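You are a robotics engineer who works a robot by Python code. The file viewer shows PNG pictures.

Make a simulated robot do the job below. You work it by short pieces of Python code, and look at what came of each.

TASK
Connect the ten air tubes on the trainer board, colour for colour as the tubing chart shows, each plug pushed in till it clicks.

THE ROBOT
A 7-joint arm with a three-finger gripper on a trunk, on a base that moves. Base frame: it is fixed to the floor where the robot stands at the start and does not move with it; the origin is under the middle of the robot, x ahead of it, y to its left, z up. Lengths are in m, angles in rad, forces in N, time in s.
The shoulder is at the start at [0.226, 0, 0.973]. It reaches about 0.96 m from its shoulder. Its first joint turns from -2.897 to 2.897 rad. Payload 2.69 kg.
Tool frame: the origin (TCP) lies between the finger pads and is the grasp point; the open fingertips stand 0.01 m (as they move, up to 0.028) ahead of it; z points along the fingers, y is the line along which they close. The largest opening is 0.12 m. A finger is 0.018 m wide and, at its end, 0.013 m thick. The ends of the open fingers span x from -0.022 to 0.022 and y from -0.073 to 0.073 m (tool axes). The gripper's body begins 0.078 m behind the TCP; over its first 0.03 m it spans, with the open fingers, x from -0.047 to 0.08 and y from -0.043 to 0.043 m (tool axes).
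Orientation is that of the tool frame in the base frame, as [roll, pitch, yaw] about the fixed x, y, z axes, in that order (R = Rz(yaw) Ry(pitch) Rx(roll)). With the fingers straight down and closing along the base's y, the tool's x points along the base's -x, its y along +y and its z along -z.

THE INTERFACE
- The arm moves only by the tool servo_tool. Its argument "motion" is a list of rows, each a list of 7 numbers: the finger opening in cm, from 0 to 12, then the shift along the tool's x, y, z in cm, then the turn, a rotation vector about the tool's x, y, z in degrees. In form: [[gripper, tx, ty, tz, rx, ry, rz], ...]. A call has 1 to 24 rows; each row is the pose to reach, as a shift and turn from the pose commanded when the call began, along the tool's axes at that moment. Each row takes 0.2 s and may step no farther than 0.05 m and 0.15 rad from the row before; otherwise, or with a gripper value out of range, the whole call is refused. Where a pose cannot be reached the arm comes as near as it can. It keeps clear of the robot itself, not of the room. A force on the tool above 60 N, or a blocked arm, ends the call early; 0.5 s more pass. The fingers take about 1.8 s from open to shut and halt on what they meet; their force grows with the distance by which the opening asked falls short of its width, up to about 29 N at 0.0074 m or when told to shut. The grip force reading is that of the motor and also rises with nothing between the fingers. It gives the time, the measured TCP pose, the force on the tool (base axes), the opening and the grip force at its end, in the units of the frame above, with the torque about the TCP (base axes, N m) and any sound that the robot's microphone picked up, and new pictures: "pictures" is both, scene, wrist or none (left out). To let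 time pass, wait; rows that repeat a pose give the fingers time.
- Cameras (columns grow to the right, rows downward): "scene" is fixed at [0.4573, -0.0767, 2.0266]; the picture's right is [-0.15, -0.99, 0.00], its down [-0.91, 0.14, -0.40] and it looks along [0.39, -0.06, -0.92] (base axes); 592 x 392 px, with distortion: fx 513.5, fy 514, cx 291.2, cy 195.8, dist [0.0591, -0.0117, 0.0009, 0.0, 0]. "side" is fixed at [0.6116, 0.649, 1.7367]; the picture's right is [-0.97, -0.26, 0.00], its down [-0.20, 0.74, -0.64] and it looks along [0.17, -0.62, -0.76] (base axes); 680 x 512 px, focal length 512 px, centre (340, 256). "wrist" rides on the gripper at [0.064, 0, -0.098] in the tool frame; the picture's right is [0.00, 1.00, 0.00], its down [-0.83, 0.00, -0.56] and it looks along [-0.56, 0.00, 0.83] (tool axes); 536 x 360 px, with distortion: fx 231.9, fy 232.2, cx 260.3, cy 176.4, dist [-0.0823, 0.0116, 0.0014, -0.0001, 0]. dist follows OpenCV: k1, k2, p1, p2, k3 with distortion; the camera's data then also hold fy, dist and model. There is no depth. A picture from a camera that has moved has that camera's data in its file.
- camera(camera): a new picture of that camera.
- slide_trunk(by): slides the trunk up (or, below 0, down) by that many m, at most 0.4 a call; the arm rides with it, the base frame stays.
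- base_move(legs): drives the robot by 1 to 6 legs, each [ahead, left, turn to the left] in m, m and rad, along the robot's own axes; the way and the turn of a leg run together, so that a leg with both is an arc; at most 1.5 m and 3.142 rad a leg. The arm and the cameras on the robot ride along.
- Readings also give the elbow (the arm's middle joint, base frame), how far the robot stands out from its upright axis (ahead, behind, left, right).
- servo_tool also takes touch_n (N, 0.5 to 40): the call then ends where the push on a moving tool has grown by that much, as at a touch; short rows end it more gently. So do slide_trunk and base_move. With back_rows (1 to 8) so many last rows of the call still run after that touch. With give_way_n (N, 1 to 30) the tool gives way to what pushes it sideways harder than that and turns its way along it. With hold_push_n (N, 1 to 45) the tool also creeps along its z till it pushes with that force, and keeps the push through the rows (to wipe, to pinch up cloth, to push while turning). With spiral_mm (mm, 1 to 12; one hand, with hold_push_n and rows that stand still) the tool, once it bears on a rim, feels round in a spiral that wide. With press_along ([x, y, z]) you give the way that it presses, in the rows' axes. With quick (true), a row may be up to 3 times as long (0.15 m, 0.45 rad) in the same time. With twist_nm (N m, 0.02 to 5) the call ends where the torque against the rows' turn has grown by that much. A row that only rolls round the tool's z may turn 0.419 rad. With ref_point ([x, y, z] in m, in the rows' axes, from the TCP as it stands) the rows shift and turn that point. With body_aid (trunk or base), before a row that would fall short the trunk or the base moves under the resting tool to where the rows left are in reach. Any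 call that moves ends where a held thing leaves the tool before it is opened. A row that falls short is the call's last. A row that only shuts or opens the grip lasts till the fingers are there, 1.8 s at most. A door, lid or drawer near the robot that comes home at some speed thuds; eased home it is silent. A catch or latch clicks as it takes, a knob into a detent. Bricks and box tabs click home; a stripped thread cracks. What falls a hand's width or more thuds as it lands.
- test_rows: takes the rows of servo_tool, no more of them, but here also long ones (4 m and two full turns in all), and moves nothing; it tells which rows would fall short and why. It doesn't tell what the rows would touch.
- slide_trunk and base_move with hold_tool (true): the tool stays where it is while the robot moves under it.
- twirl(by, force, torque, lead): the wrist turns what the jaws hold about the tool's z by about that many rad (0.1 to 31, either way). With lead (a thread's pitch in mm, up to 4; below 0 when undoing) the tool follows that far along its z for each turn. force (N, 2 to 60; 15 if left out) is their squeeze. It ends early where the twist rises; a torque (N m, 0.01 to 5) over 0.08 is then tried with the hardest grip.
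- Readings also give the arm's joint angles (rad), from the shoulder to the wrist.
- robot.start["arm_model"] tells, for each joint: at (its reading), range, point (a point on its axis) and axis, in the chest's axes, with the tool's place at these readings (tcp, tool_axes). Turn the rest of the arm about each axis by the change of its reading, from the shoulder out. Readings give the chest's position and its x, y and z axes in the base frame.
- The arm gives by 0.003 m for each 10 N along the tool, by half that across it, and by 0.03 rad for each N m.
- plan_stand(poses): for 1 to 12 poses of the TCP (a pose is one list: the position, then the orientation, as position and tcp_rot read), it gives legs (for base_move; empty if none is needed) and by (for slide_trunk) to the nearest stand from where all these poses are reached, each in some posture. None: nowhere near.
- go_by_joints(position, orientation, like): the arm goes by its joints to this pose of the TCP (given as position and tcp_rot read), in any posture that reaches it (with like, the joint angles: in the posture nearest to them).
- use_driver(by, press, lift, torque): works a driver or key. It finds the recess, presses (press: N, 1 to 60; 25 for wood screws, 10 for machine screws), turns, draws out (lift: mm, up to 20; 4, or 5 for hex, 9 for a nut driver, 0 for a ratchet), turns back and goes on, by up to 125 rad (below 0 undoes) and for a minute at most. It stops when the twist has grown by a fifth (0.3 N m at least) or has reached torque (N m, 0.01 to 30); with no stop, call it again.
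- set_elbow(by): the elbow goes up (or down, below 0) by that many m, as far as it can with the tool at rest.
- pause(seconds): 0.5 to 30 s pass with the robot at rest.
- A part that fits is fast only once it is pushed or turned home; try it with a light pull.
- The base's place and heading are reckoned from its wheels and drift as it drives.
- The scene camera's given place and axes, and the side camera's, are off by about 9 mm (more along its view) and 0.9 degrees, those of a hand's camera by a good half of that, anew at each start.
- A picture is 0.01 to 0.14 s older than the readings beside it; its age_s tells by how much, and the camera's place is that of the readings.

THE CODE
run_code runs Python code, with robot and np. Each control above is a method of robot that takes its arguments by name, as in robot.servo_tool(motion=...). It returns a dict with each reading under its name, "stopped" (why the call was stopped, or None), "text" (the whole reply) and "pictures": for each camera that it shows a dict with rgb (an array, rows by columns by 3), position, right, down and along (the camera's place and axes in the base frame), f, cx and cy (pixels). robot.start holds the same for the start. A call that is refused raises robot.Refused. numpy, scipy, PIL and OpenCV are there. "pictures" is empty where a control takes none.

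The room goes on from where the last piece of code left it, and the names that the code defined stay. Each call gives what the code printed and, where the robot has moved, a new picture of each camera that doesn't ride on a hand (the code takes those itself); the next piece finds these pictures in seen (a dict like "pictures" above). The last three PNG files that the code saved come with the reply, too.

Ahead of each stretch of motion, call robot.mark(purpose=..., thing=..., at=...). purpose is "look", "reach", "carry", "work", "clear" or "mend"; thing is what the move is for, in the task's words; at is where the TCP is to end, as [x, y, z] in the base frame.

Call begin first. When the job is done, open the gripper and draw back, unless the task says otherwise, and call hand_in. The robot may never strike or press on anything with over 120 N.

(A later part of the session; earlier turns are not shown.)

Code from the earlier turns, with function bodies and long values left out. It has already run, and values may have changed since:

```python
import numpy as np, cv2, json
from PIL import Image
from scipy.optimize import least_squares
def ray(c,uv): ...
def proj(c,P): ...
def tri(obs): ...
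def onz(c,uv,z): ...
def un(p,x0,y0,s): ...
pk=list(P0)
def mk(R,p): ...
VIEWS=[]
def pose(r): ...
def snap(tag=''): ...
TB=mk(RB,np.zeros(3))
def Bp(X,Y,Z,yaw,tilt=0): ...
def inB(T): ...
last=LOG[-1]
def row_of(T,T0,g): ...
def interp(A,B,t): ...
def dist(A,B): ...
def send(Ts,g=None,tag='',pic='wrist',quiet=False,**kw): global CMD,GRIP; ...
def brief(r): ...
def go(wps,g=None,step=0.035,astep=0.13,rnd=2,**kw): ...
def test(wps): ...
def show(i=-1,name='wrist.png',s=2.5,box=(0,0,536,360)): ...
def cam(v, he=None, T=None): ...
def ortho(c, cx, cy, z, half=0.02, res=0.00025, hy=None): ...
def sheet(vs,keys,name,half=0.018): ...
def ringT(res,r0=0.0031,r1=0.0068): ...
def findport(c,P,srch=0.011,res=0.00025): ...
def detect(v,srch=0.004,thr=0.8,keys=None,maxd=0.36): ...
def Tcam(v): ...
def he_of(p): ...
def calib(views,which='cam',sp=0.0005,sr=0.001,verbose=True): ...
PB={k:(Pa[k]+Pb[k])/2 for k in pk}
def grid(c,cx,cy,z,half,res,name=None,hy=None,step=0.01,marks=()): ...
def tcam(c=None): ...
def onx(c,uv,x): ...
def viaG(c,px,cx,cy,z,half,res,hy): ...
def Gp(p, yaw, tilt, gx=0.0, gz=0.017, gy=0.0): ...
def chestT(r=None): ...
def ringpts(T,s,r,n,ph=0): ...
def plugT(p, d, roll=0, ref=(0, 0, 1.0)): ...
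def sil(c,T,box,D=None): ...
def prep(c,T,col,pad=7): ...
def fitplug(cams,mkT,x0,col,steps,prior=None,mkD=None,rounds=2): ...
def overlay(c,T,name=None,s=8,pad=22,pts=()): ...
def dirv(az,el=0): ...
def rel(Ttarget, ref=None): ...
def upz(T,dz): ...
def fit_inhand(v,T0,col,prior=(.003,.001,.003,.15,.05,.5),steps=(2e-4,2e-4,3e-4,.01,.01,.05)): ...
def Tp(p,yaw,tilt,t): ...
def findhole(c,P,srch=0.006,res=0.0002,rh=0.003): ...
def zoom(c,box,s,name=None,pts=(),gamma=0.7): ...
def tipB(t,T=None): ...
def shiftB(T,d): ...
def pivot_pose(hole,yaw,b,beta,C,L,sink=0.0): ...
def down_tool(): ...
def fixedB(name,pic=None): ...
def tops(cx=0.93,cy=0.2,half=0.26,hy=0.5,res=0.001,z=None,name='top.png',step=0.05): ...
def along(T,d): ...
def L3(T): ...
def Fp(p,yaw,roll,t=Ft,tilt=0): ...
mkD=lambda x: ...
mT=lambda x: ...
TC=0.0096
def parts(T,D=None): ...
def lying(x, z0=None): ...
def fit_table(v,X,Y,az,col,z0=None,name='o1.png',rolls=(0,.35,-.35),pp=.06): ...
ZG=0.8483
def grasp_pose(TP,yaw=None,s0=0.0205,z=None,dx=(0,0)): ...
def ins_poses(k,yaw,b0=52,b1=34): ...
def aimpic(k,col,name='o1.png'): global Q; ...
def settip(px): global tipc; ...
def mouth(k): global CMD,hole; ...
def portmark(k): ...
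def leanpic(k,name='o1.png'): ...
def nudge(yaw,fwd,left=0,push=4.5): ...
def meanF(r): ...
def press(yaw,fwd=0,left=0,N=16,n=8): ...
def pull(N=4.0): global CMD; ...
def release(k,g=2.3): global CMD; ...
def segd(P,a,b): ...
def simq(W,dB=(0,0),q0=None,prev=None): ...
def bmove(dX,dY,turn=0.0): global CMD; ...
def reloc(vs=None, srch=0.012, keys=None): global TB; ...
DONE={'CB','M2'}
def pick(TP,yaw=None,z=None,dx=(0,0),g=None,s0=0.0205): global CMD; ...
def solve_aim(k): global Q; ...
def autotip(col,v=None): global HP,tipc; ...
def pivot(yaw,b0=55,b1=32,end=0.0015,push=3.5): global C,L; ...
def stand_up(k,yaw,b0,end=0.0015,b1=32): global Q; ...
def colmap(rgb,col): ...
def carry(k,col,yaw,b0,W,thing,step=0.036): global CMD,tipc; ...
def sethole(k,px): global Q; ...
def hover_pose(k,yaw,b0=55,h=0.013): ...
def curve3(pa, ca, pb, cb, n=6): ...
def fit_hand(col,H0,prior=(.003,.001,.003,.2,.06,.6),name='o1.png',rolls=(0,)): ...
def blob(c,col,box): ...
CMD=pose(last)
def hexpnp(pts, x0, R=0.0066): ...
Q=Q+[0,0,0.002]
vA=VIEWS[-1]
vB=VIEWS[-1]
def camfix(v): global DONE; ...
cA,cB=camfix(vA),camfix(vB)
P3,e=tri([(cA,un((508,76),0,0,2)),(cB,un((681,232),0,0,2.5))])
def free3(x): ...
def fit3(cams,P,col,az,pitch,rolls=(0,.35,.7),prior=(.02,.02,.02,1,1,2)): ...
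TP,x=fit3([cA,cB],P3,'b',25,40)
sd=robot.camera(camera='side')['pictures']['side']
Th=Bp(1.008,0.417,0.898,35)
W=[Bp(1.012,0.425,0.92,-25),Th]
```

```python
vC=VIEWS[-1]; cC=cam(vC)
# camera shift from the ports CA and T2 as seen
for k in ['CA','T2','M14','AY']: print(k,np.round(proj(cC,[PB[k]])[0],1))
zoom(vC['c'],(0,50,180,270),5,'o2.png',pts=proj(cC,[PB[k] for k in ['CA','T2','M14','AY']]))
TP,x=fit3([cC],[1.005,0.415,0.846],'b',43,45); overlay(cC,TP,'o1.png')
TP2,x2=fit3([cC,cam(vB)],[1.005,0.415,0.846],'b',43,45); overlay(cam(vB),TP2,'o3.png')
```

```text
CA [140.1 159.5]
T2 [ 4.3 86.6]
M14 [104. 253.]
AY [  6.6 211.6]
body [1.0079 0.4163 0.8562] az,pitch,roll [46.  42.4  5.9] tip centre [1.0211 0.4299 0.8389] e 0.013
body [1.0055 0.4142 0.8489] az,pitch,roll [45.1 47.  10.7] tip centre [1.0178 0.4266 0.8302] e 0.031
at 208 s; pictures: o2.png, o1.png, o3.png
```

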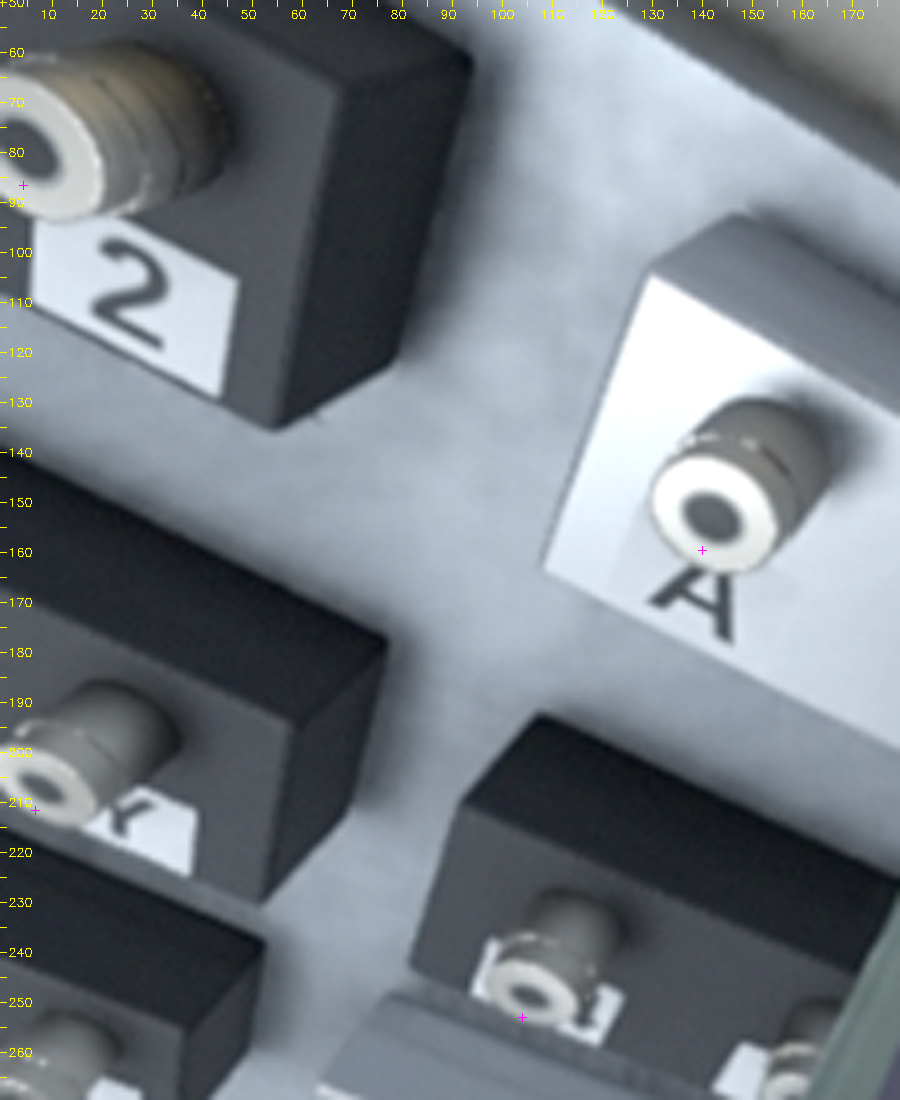

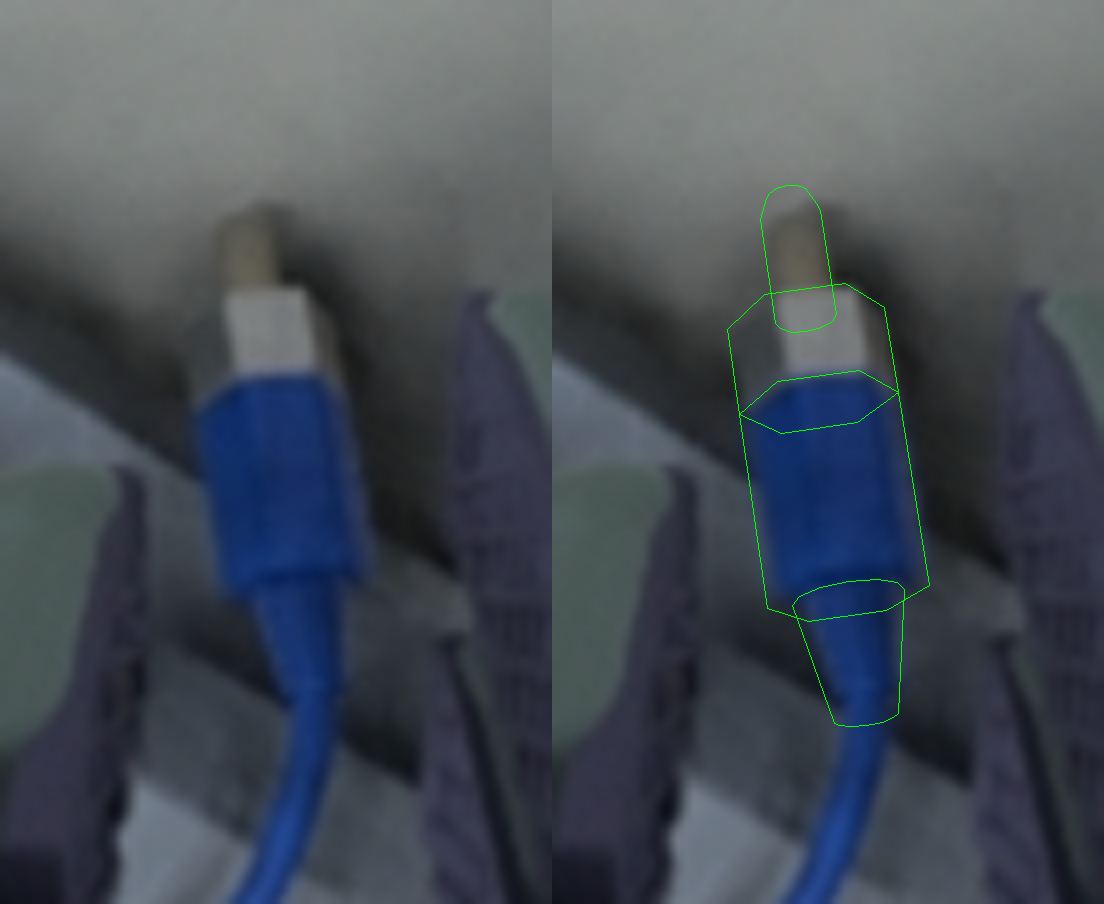

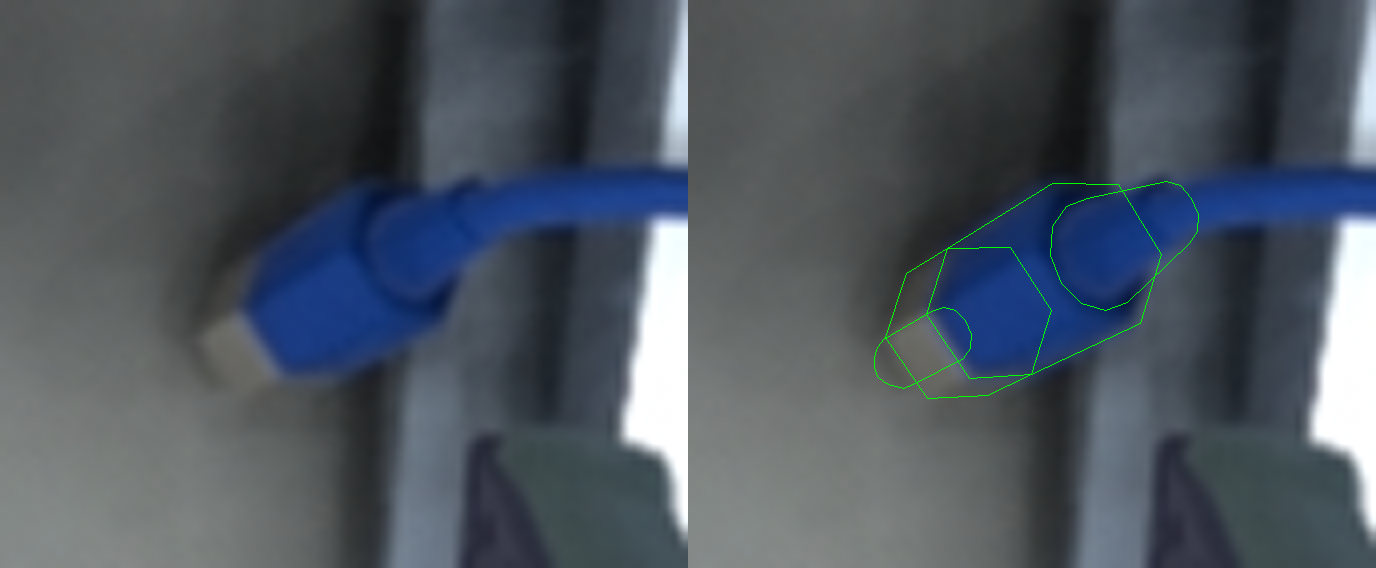

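```python
Tg=rel(Gp([1.0055,0.4142,0.8485],40,0,gx=-0.0055,gz=0.0160))
robot.mark(purpose='reach',thing='blue tube, free plug',at=L3(Tg))
Ts=[upz(interp(upz(CMD,Tg[2,3]-CMD[2,3]),Tg,t),d) for t,d in [(.6,.028),(1,.020),(1,.012),(1,.006),(1,.002),(1,0)]]
r=send(Ts,g=2.1,touch_n=2.5,tag='down'); print(r['stopped'])
show(name='w1.png',s=5,box=(170,60,400,260))
if not r['stopped']:
    r=send([CMD],g=0.85,tag='grip'); show(name='w2.png',s=5,box=(170,60,400,260))
```

```text
t 209.4 B [1.0085 0.4168 0.8649] F [-0.2  0.7  0.1] M [-0.02 -0.04  0.  ] op 0.0213 gf 0.1 q [ 0.82  1.64 -1.43  1.56 -1.51  1.71  0.39] err [ 0.5  1.4 -1.9] [-0.59 -0.02 -0.25]
None
t 210.3 B [1.0086 0.4166 0.8649] F [ 0.4  0.7 -0.2] M [-0.02  0.02  0.02] op 0.0135 gf 17.2 q [ 0.82  1.64 -1.43  1.56 -1.51  1.71  0.39] err [ 0.4  1.6 -1.9] [-0.59 -0.02 -0.25]
   >> None | ['mean force: [-0.02, 0.13, -0.04]']
at 210 s; pictures: scene, side, w1.png, w2.png
```

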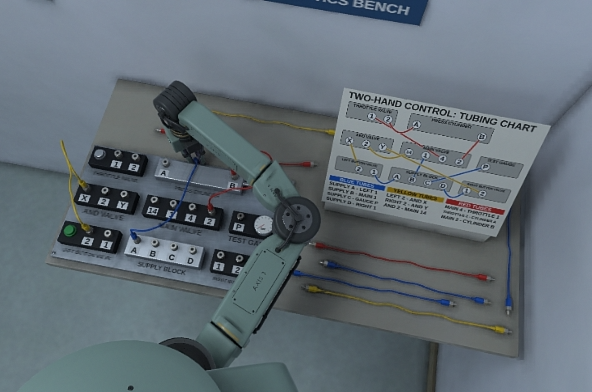

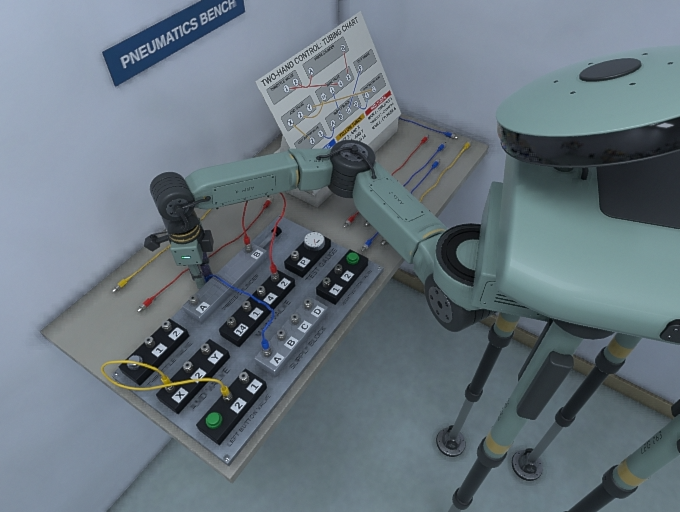

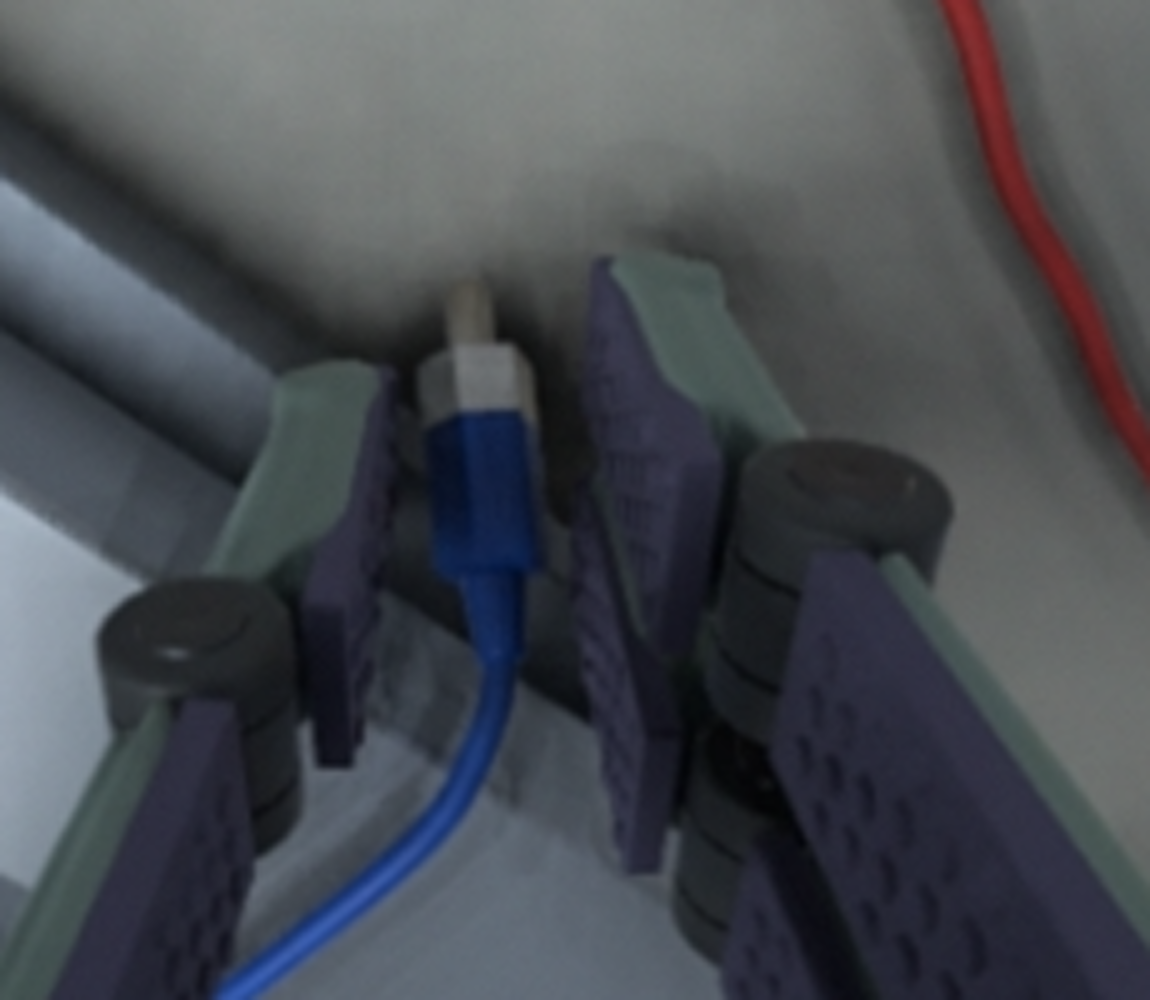

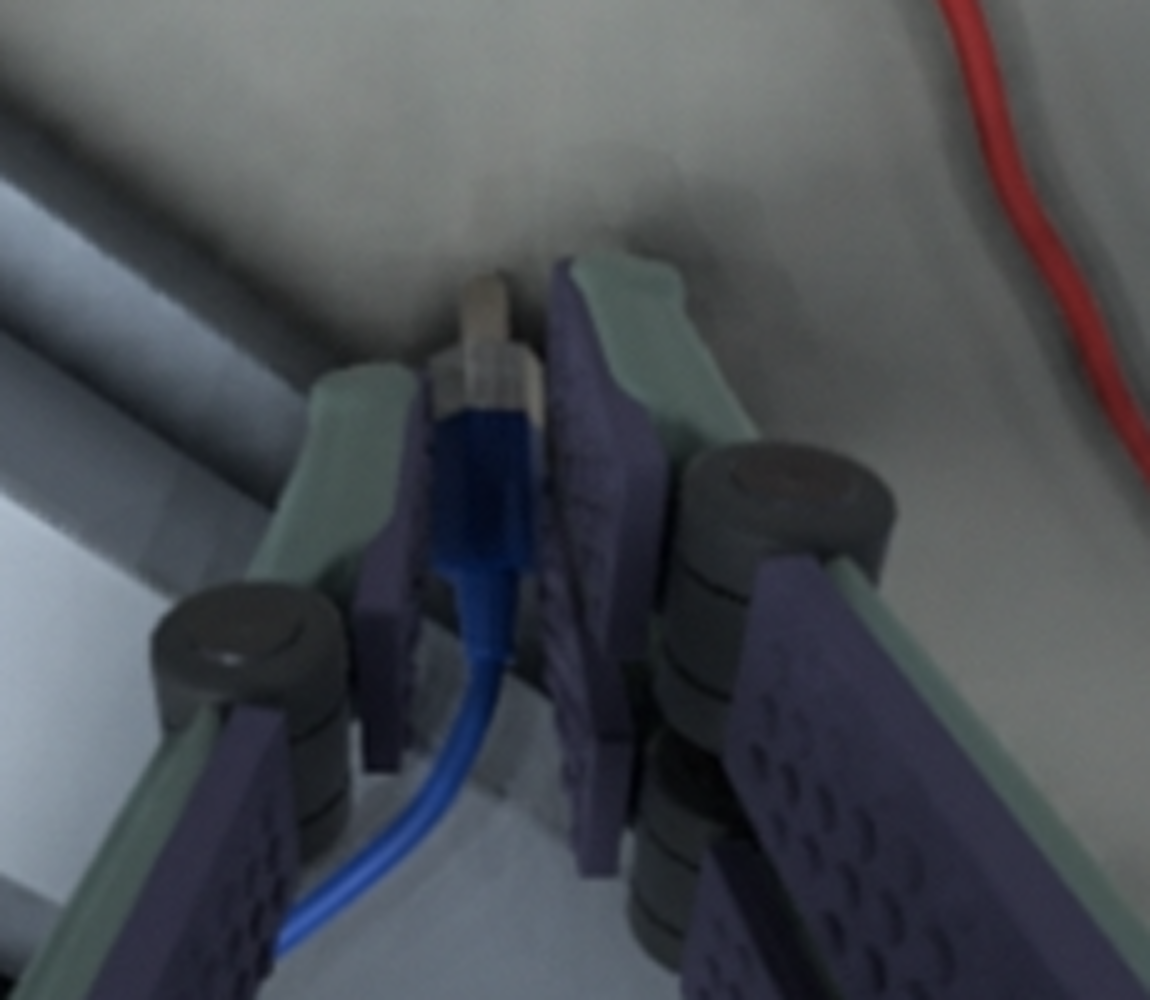

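```python
tipc=onz(tcam(),(267,119),0.0350); print(np.round(tipc*1000,1), np.round(onz(tcam(),(266.7,156),0.016)*1000,1))
k='L1'; yaw=25
Th=Tp(PB[k]+[0,0,0.016],yaw,-10,tipc)
W=[Bp(1.005,0.42,0.93,40),Bp(0.95,0.46,1.01,36),Bp(0.83,0.53,1.03,28,-6),upz(Th,0.04),Th]
simq(W); test(W)
robot.mark(purpose='carry',thing='blue tube plug to left button valve port 1',at=L3(Th))
go(W,step=0.033,tag='hover'); show(name='w1.png',s=2.5)
zoom(VIEWS[-1]['c'],(235,75,300,185),9,'o1.png',pts=list(proj(tcam(),[tipc]))+list(proj(cam(VIEWS[-1]),[PB[k]])))
```

```text
[12.6 -0.3 35. ] [-2.1 -0.6 16. ]
[ 0.82  1.85 -1.49  1.52 -1.29  1.66  0.36] 0.0 elbow [0.8  0.12 1.12] wrist [1.01 0.42 1.17] chart gap 0.154
[ 0.78  1.95 -1.36  1.56 -1.18  1.77  0.58] 0.0 elbow [0.79 0.14 1.16] wrist [0.95 0.46 1.25] chart gap 0.185
[ 0.62  1.99 -1.29  1.69 -1.02  1.83  1.05] 0.0 elbow [0.8  0.19 1.18] wrist [0.85 0.54 1.26] chart gap 0.211
[ 0.57  1.91 -1.31  1.89 -0.99  1.74  1.32] 0.0 elbow [0.81 0.21 1.15] wrist [0.79 0.57 1.21] chart gap 0.208
[ 0.58  1.87 -1.38  1.94 -1.06  1.68  1.33] 0.0 elbow [0.82 0.21 1.13] wrist [0.79 0.57 1.17] chart gap 0.194
every row is in reach
t 213.5 B [0.7536 0.5477 0.9348] F [-0.5  0.8 -0.4] M [ 0.01  0.01 -0.02] op 0.0135 gf 16.9 q [ 0.57  1.89 -1.4   1.94 -1.04  1.67  1.31] err [-0.3  0.8  0.5] [-0.5  -0.08 -0.36]
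at 214 s; pictures: scene, side, w1.png, o1.png
```

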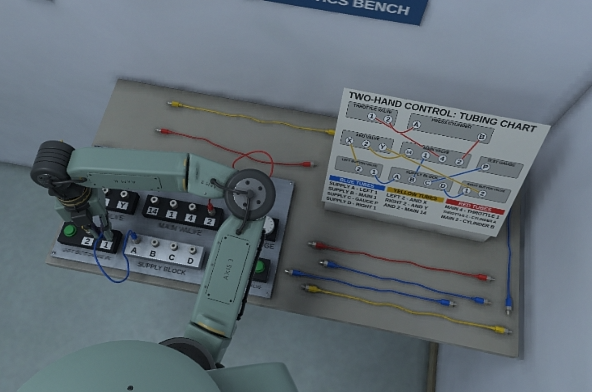

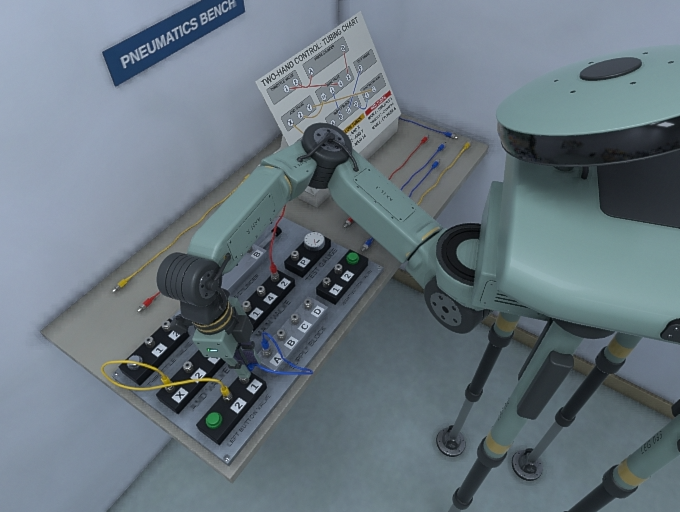

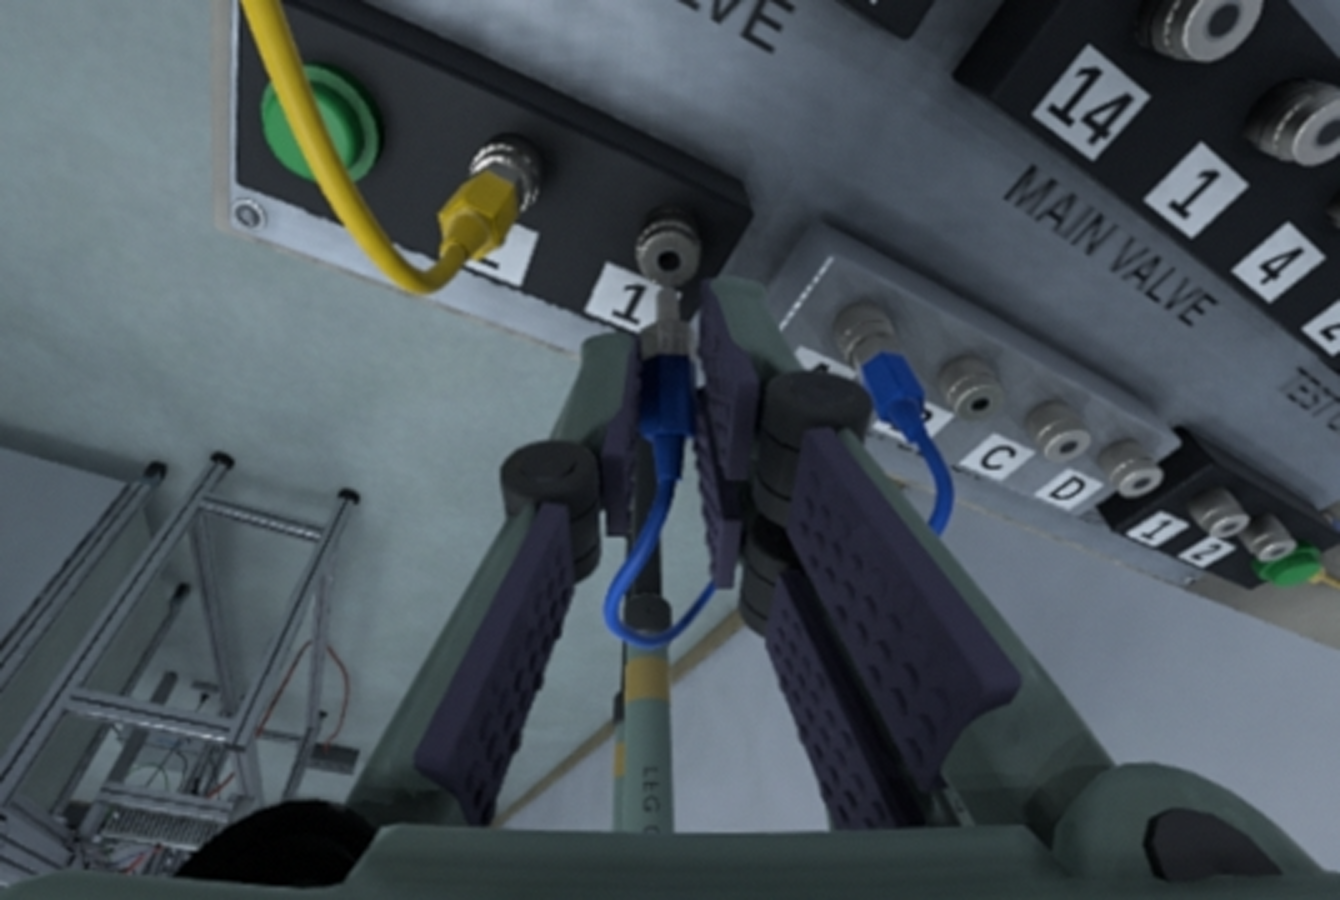

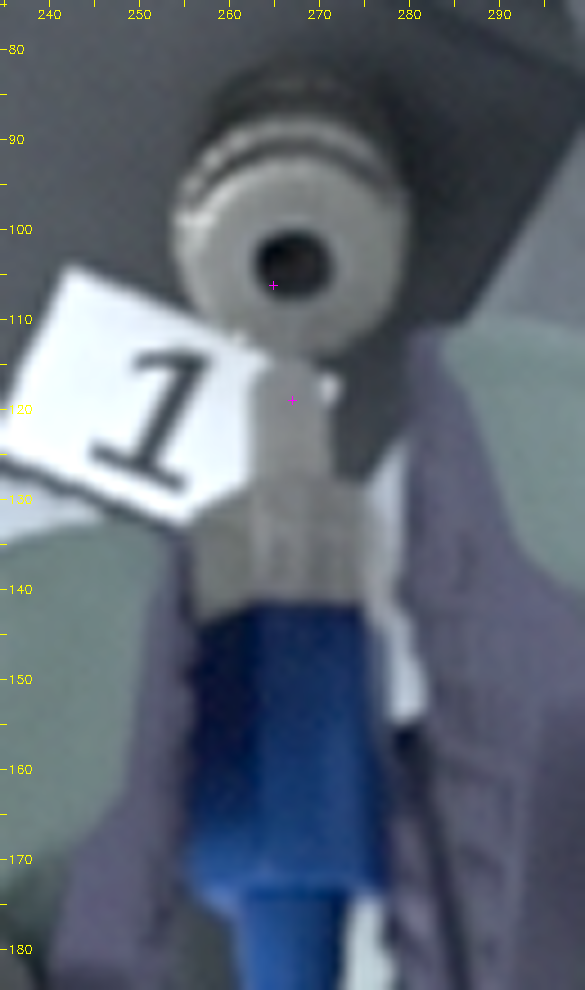

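```python
sethole(k,(267.2,103.8))
d=Q-tipB(tipc); Tm=shiftB(CMD,d); c=cam(VIEWS[-1]); o_,rayd=ray(c,(267,119)); rayd=rayd/np.linalg.norm(rayd); print(np.round(d*1000,1),rayd)
ap=np.array([rayd[0]*.6,rayd[1]*.6,rayd[2]]); ap/=-ap[2]
off=CMD[2,3]-pose(last)[2,3]
robot.mark(purpose='work',thing='tube plug into port L1',at=L3(Tm))
r=send([shiftB(Tm,-z*ap) for z in [.011,.0075,.005,.0035,.002,.001,0,-.001,-.002,-.003]],touch_n=2.5,tag='mouth')
dz=pose(r)[2,3]+off-Tm[2,3]; print('dz',dz*1000,r['stopped'],TB[:3,:3].T@r['ft_force'])
CMD=shiftB(Tm,-dz*ap) if r['stopped'] else CMD
zoom(VIEWS[-1]['c'],(235,85,300,185),9,'o1.png',pts=list(proj(tcam(),[tipc])))
```

```text
hole [ 2.2 -0.6  0. ]
[  2.1   0.4 -15.6] [-0.4334 -0.2425 -0.868 ]
t 215.6 B [0.7567 0.5492 0.9224] F [0.3 0.  0.5] M [-0.02 -0.02  0.04] op 0.0135 gf 16.8 q [ 0.57  1.87 -1.42  1.94 -1.07  1.65  1.3 ] err [ 0. -0.  0.] [-0. -0. -0.]
   >> stopped in row 7: the force on the tool changed by as much as was asked; the commanded pose now lies on the row's line, as far along as the tool got | ["stopped in row 7: the force on the tool changed by as much as was asked; the commanded pose now lies on the row's line, as far along as the tool got"]
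dz 3.1825440373238756 stopped in row 7: the force on the tool changed by as much as was asked; the commanded pose now lies on the row's line, as far along as the tool got [0.3162 0.006  0.5   ]
at 216 s; pictures: scene, side, o1.png
```

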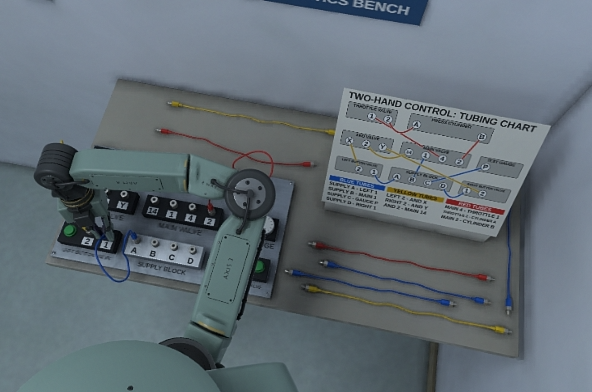

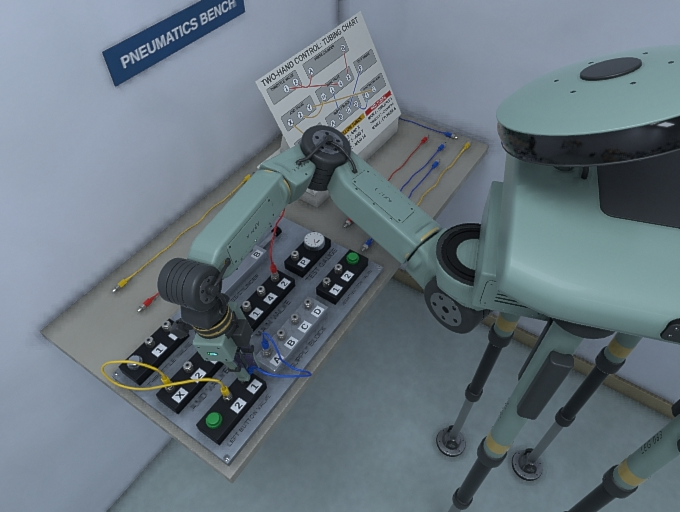

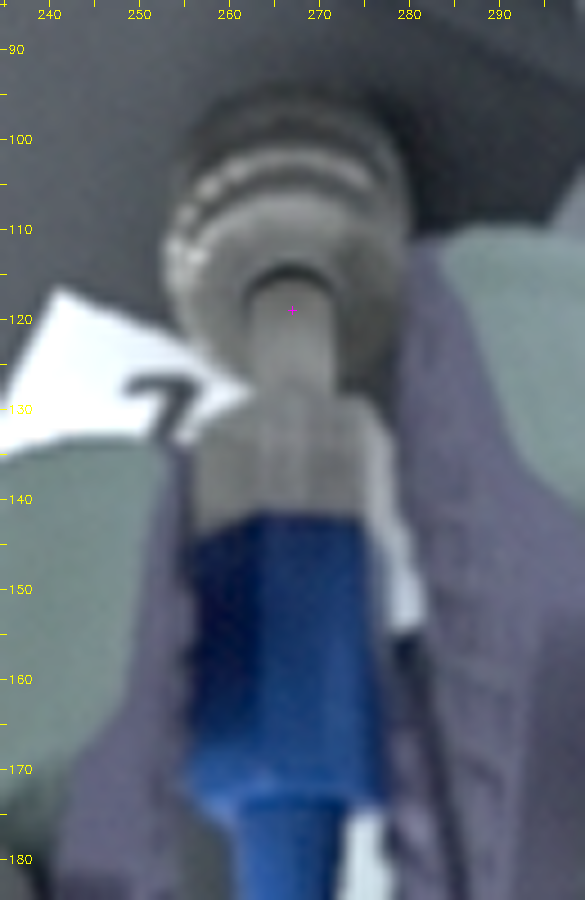

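```python
hole=tipB(tipc,CMD)
C=np.array([-0.005,-0.0008,0.016]); dd=tipc-C; L=np.hypot(dd[0],dd[2]); be0=180-(np.degrees(np.arctan2(dd[2],dd[0]))+10); print(L,be0)
Ts=[]
for t in [0,.04,.14,.3,.48,.66,.82,.94,1,1,1]:
    Ct=C.copy(); Ct[1]=tipc[1]+(C[1]-tipc[1])*t
    Ts.append(pivot_pose(hole,yaw,-10-10*t,be0+(92-be0)*t,Ct,L,sink=0.002*t))
print(dist(Ts[0],CMD))
r=send(Ts,hold_push_n=3.5,press_along=down_tool(),tag='pivot')
a=np.radians(yaw); F=meanF(r); print('F fwd,left,up',np.round([F[0]*np.cos(a)+F[1]*np.sin(a),-F[0]*np.sin(a)+F[1]*np.cos(a),F[2]],1))
c=cam(VIEWS[-1]); hz=np.array([hole[0],hole[1],PB[k][2]]); top=tipB(C)[2]-PB[k][2]+0.0085
zoom(c,(235,85,300,195),9,'o1.png',pts=list(proj(c,[hz,hz+[0,0,top],hz+[0,0,top+.010]])))
print('C over port',(tipB(C)-hz)*1000)
```

```text
0.025868063096709432 122.73531777441757
(np.float64(1.6653345369377348e-16), 0.0)
t 218.2 B [0.7716 0.5556 0.9217] F [-3.  -0.4  3.1] M [-0.06  0.2   0.01] op 0.0121 gf 13.2 q [ 0.51  1.82 -1.47  1.77 -0.97  1.75  1.22] err [0. 0. 0.] [-0. -0.  0.]
   >> None | ['mean force: [-2.32, 0.92, 3.81]']
F fwd,left,up [-2.2  1.1  3.8]
C over port [-0.1709 -0.5077 25.8354]
at 218 s; pictures: scene, side, o1.png
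```

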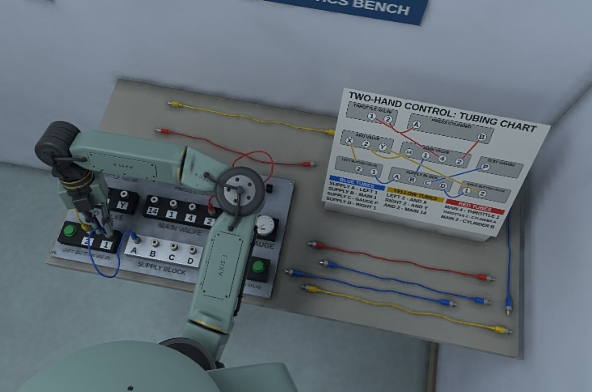

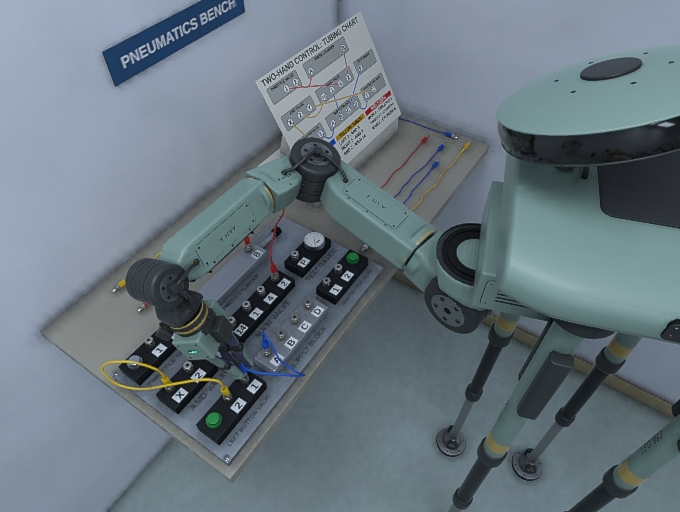

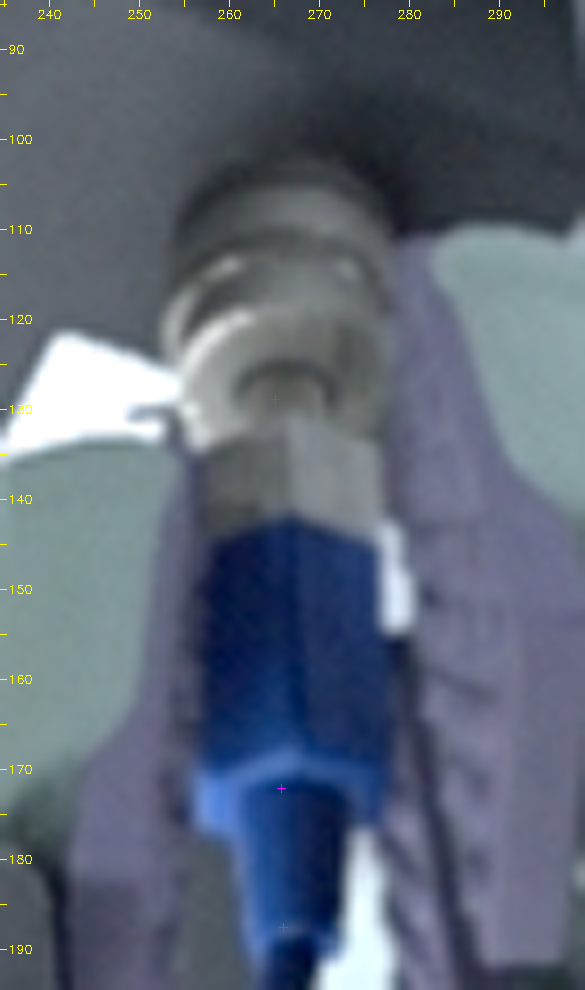

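```python
r=nudge(yaw,0.002,0.0003)
c=cam(VIEWS[-1]); top=tipB(C)[2]-PB[k][2]+0.0085
im1=zoom(c,(235,85,300,195),9,pts=list(proj(c,[hz,hz+[0,0,top],hz+[0,0,top+.010]])))
ok=press(yaw); print(ok)
im2=zoom(VIEWS[-1]['c'],(235,85,300,195),9); Image.fromarray(np.hstack([im1,im2])).save('o1.png')
if ok: print(pull())
```

```text
t 219.6 B [0.7719 0.5554 0.9214] F [-2.   0.8  3.1] M [-0.01  0.14  0.03] op 0.0121 gf 13.4 q [ 0.51  1.82 -1.47  1.76 -0.98  1.75  1.21] err [-0. -0.  0.] [-0. -0.  0.]
   >> None | ['mean force: [-2.54, 0.97, 3.21]']
t 222.8 B [0.7732 0.5554 0.9128] F [ 1.  -0.9 15.5] M [-0.15  0.23  0.03] op 0.0121 gf 29.0 q [ 0.5   1.81 -1.48  1.76 -0.98  1.74  1.21] err [-0.  0.  0.] [-0.  0. -0.]
   >> None | ['mean force: [-0.35, -0.58, 15.9]', 'heard: snap']
sank mm 8.6 C over port 17.0
True
pull F [-1.1 -0.1 -8. ] rise mm 0.2 []
True
at 224 s; pictures: scene, side, o1.png
```

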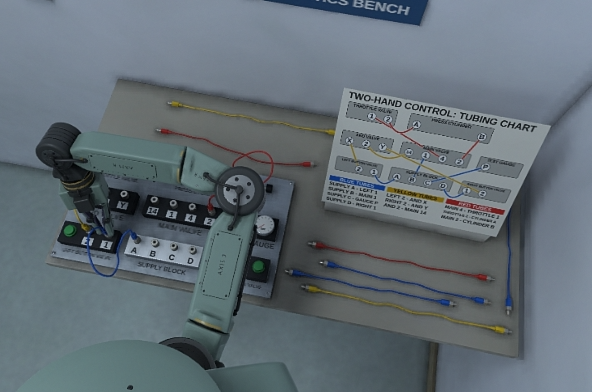

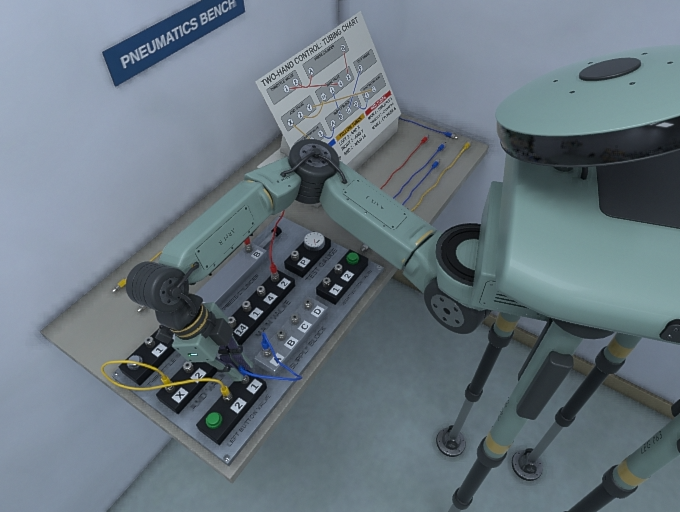

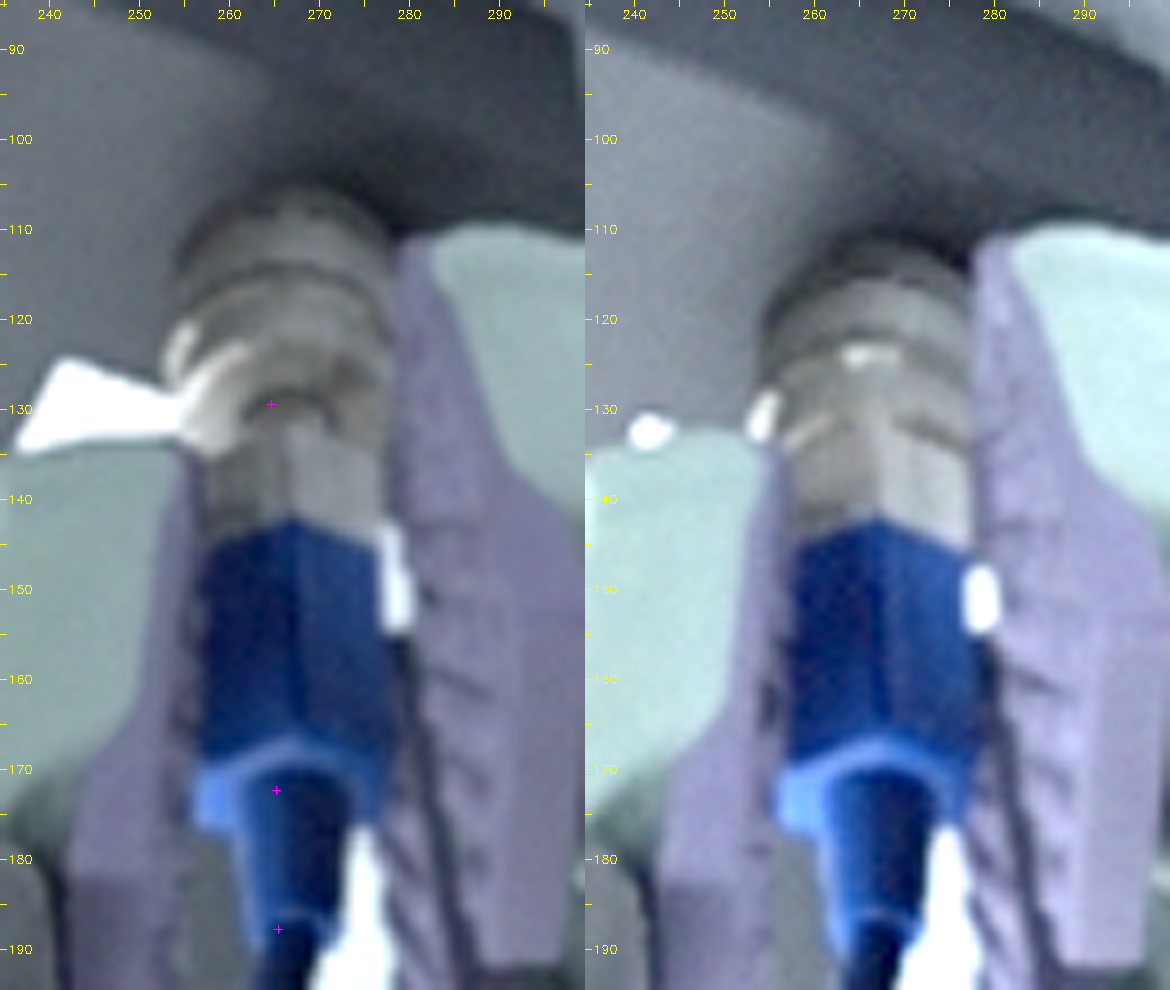

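```python
DONE.add('L1'); release('L1')
Th=Bp(1.074,0.5125,0.885,-90)
W=[along(CMD,[0.008,0,-.05]),Bp(0.86,0.55,1.02,0,-8),Bp(1.03,0.52,0.99,-65),upz(Th,0.04),Th]
simq(W); test(W)
robot.mark(purpose='reach',thing='red tube, left plug',at=L3(Bp(1.074,0.5125,ZG,-90)))
go(W,g=2.1,step=0.04,astep=0.145,tag='hover'); show(name='w1.png',s=2)
TP=fit_table(VIEWS[-1],1.074,0.517,90,'r',rolls=(0,),pp=.02)
```

```text
[ 0.47  1.92 -1.49  1.64 -0.91  1.78  1.13] 0.0 elbow [0.82 0.24 1.15] wrist [0.87 0.6  1.18] chart gap 0.204
[ 0.58  1.96 -1.35  1.57 -1.03  1.8   1.45] 0.0 elbow [0.81 0.21 1.17] wrist [0.89 0.55 1.25] chart gap 0.218
[ 0.49  1.94 -1.54  1.14 -1.25  1.75  2.15] 0.0 elbow [0.82 0.24 1.15] wrist [1.03 0.52 1.23] chart gap 0.215
[ 0.45  1.86 -1.65  1.02 -1.28  1.65  2.48] 0.0 elbow [0.83 0.25 1.12] wrist [1.07 0.51 1.16] chart gap 0.208
[ 0.47  1.81 -1.68  1.07 -1.31  1.59  2.5 ] 0.0 elbow [0.83 0.24 1.1 ] wrist [1.07 0.51 1.12] chart gap 0.194
every row is in reach
t 228.3 B [1.0739 0.512  0.8832] F [ 0.8 -0.7  0.7] M [-0.03  0.01 -0.01] op 0.0206 gf 0.1 q [ 0.45  1.87 -1.78  1.06 -1.21  1.54  2.48] err [0.5 0.1 1.8] [-0.02  0.11  0.26]
plug body [1.0777 0.52  ] az 91.3 pitch -0.3 roll -2.0 e 0.007 collar [1.0773 0.536  0.8327]
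at 228 s; pictures: scene, side, w1.png, o1.png
```

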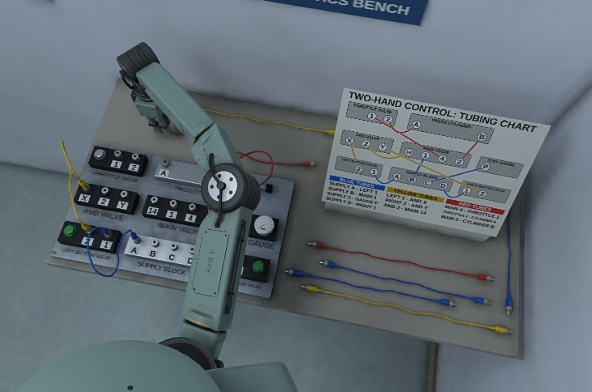

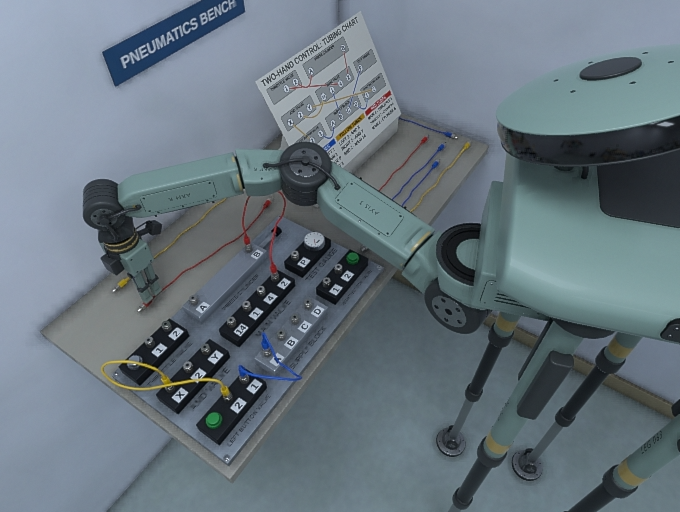

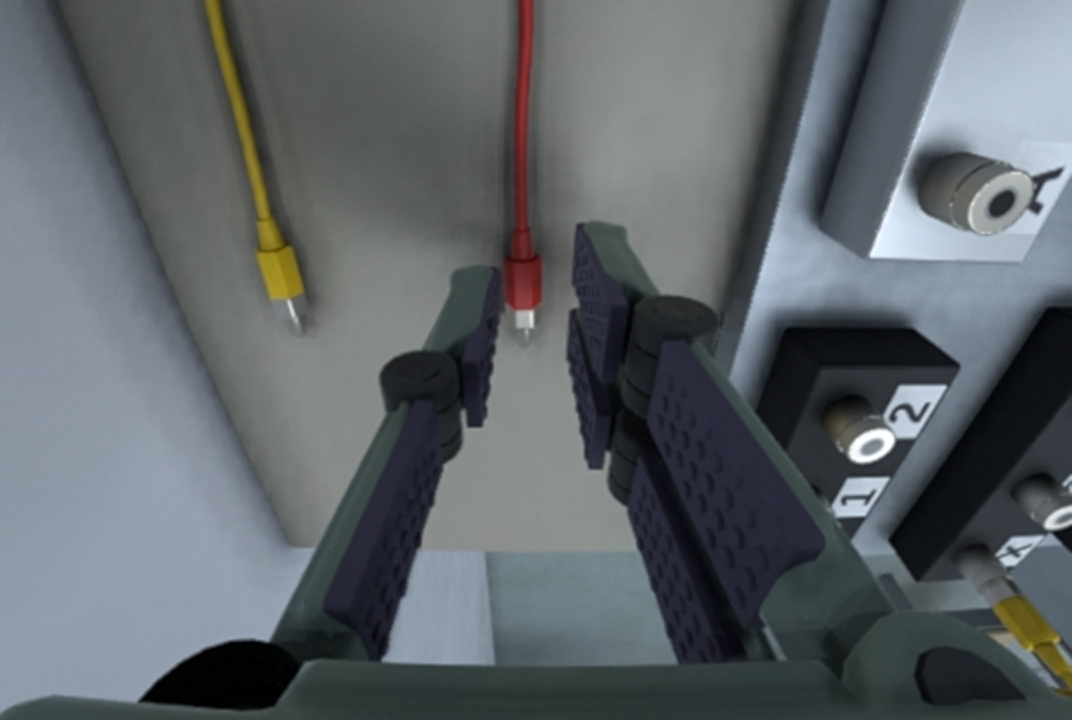

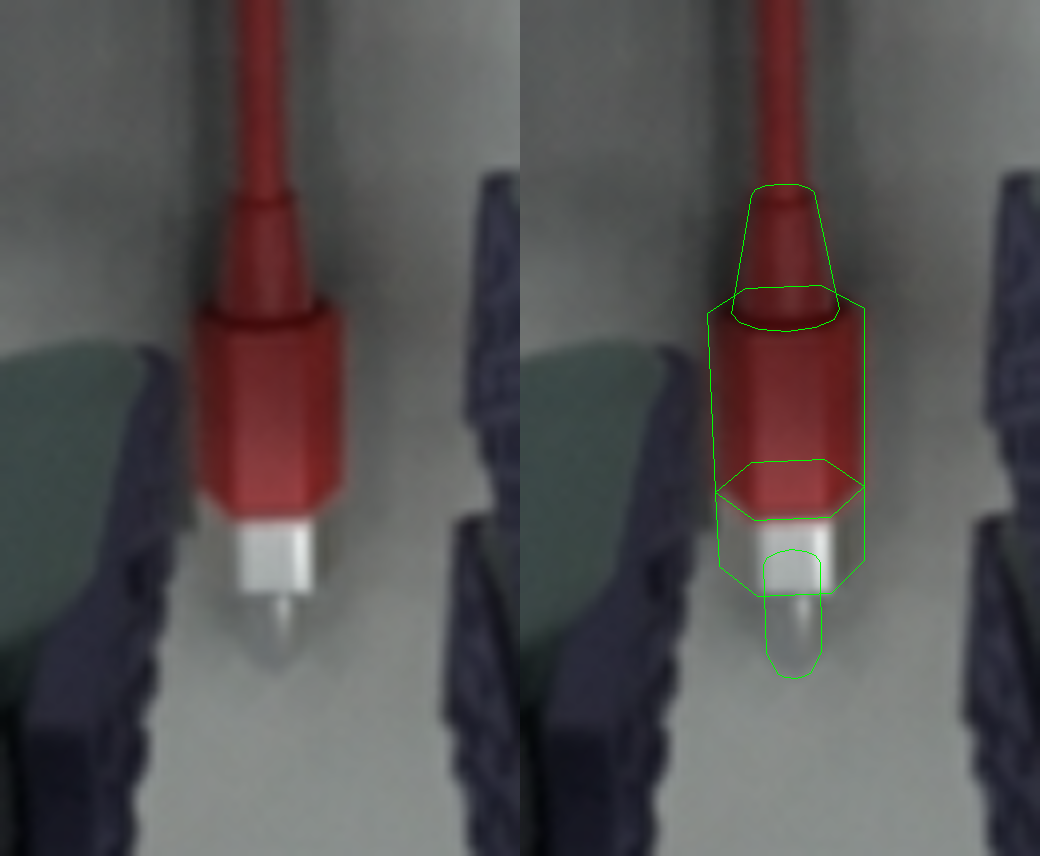

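```python
ok=pick(TP); print(ok)
if ok:
    k='T2'; yaw=-8
    carry(k,'r',yaw,50,[Bp(1.075,0.52,0.90,-85,5),Bp(1.03,0.545,0.96,-45,32)],'red tube plug to throttle port 2')
```

```text
down: stopped True dz mm -1.1 F [-0.7  1.   1. ]
t 232.1 B [1.0768 0.5158 0.8471] F [0.9 0.  0.8] M [-0.01  0.01  0.02] op 0.0142 gf 16.2 q [ 0.44  1.82 -1.81  1.06 -1.24  1.49  2.46] err [-0.  -0.   0.1] [-0.   -0.    0.11]
   >> None | ['mean force: [0.14, 0.02, -0.14]']
True
t 235.6 B [0.9749 0.5496 0.9302] F [-1.2  0.2 -1.3] M [0.02 0.02 0.01] op 0.0142 gf 16.7 q [ 0.54  1.95 -1.66  1.98 -2.08  1.64  1.94] err [ 2.3 -0.2  1.1] [ 0.08 -0.21  0.54]
tipc [-30.9  -0.9  16. ] px [265.4 196.6] slant 1.3 e 0.032
others {'CA': [0.9, 3.5]} 
hole [0.9 2.1] score 1.23
at 236 s; pictures: scene, side, w1.png, o1.png
```

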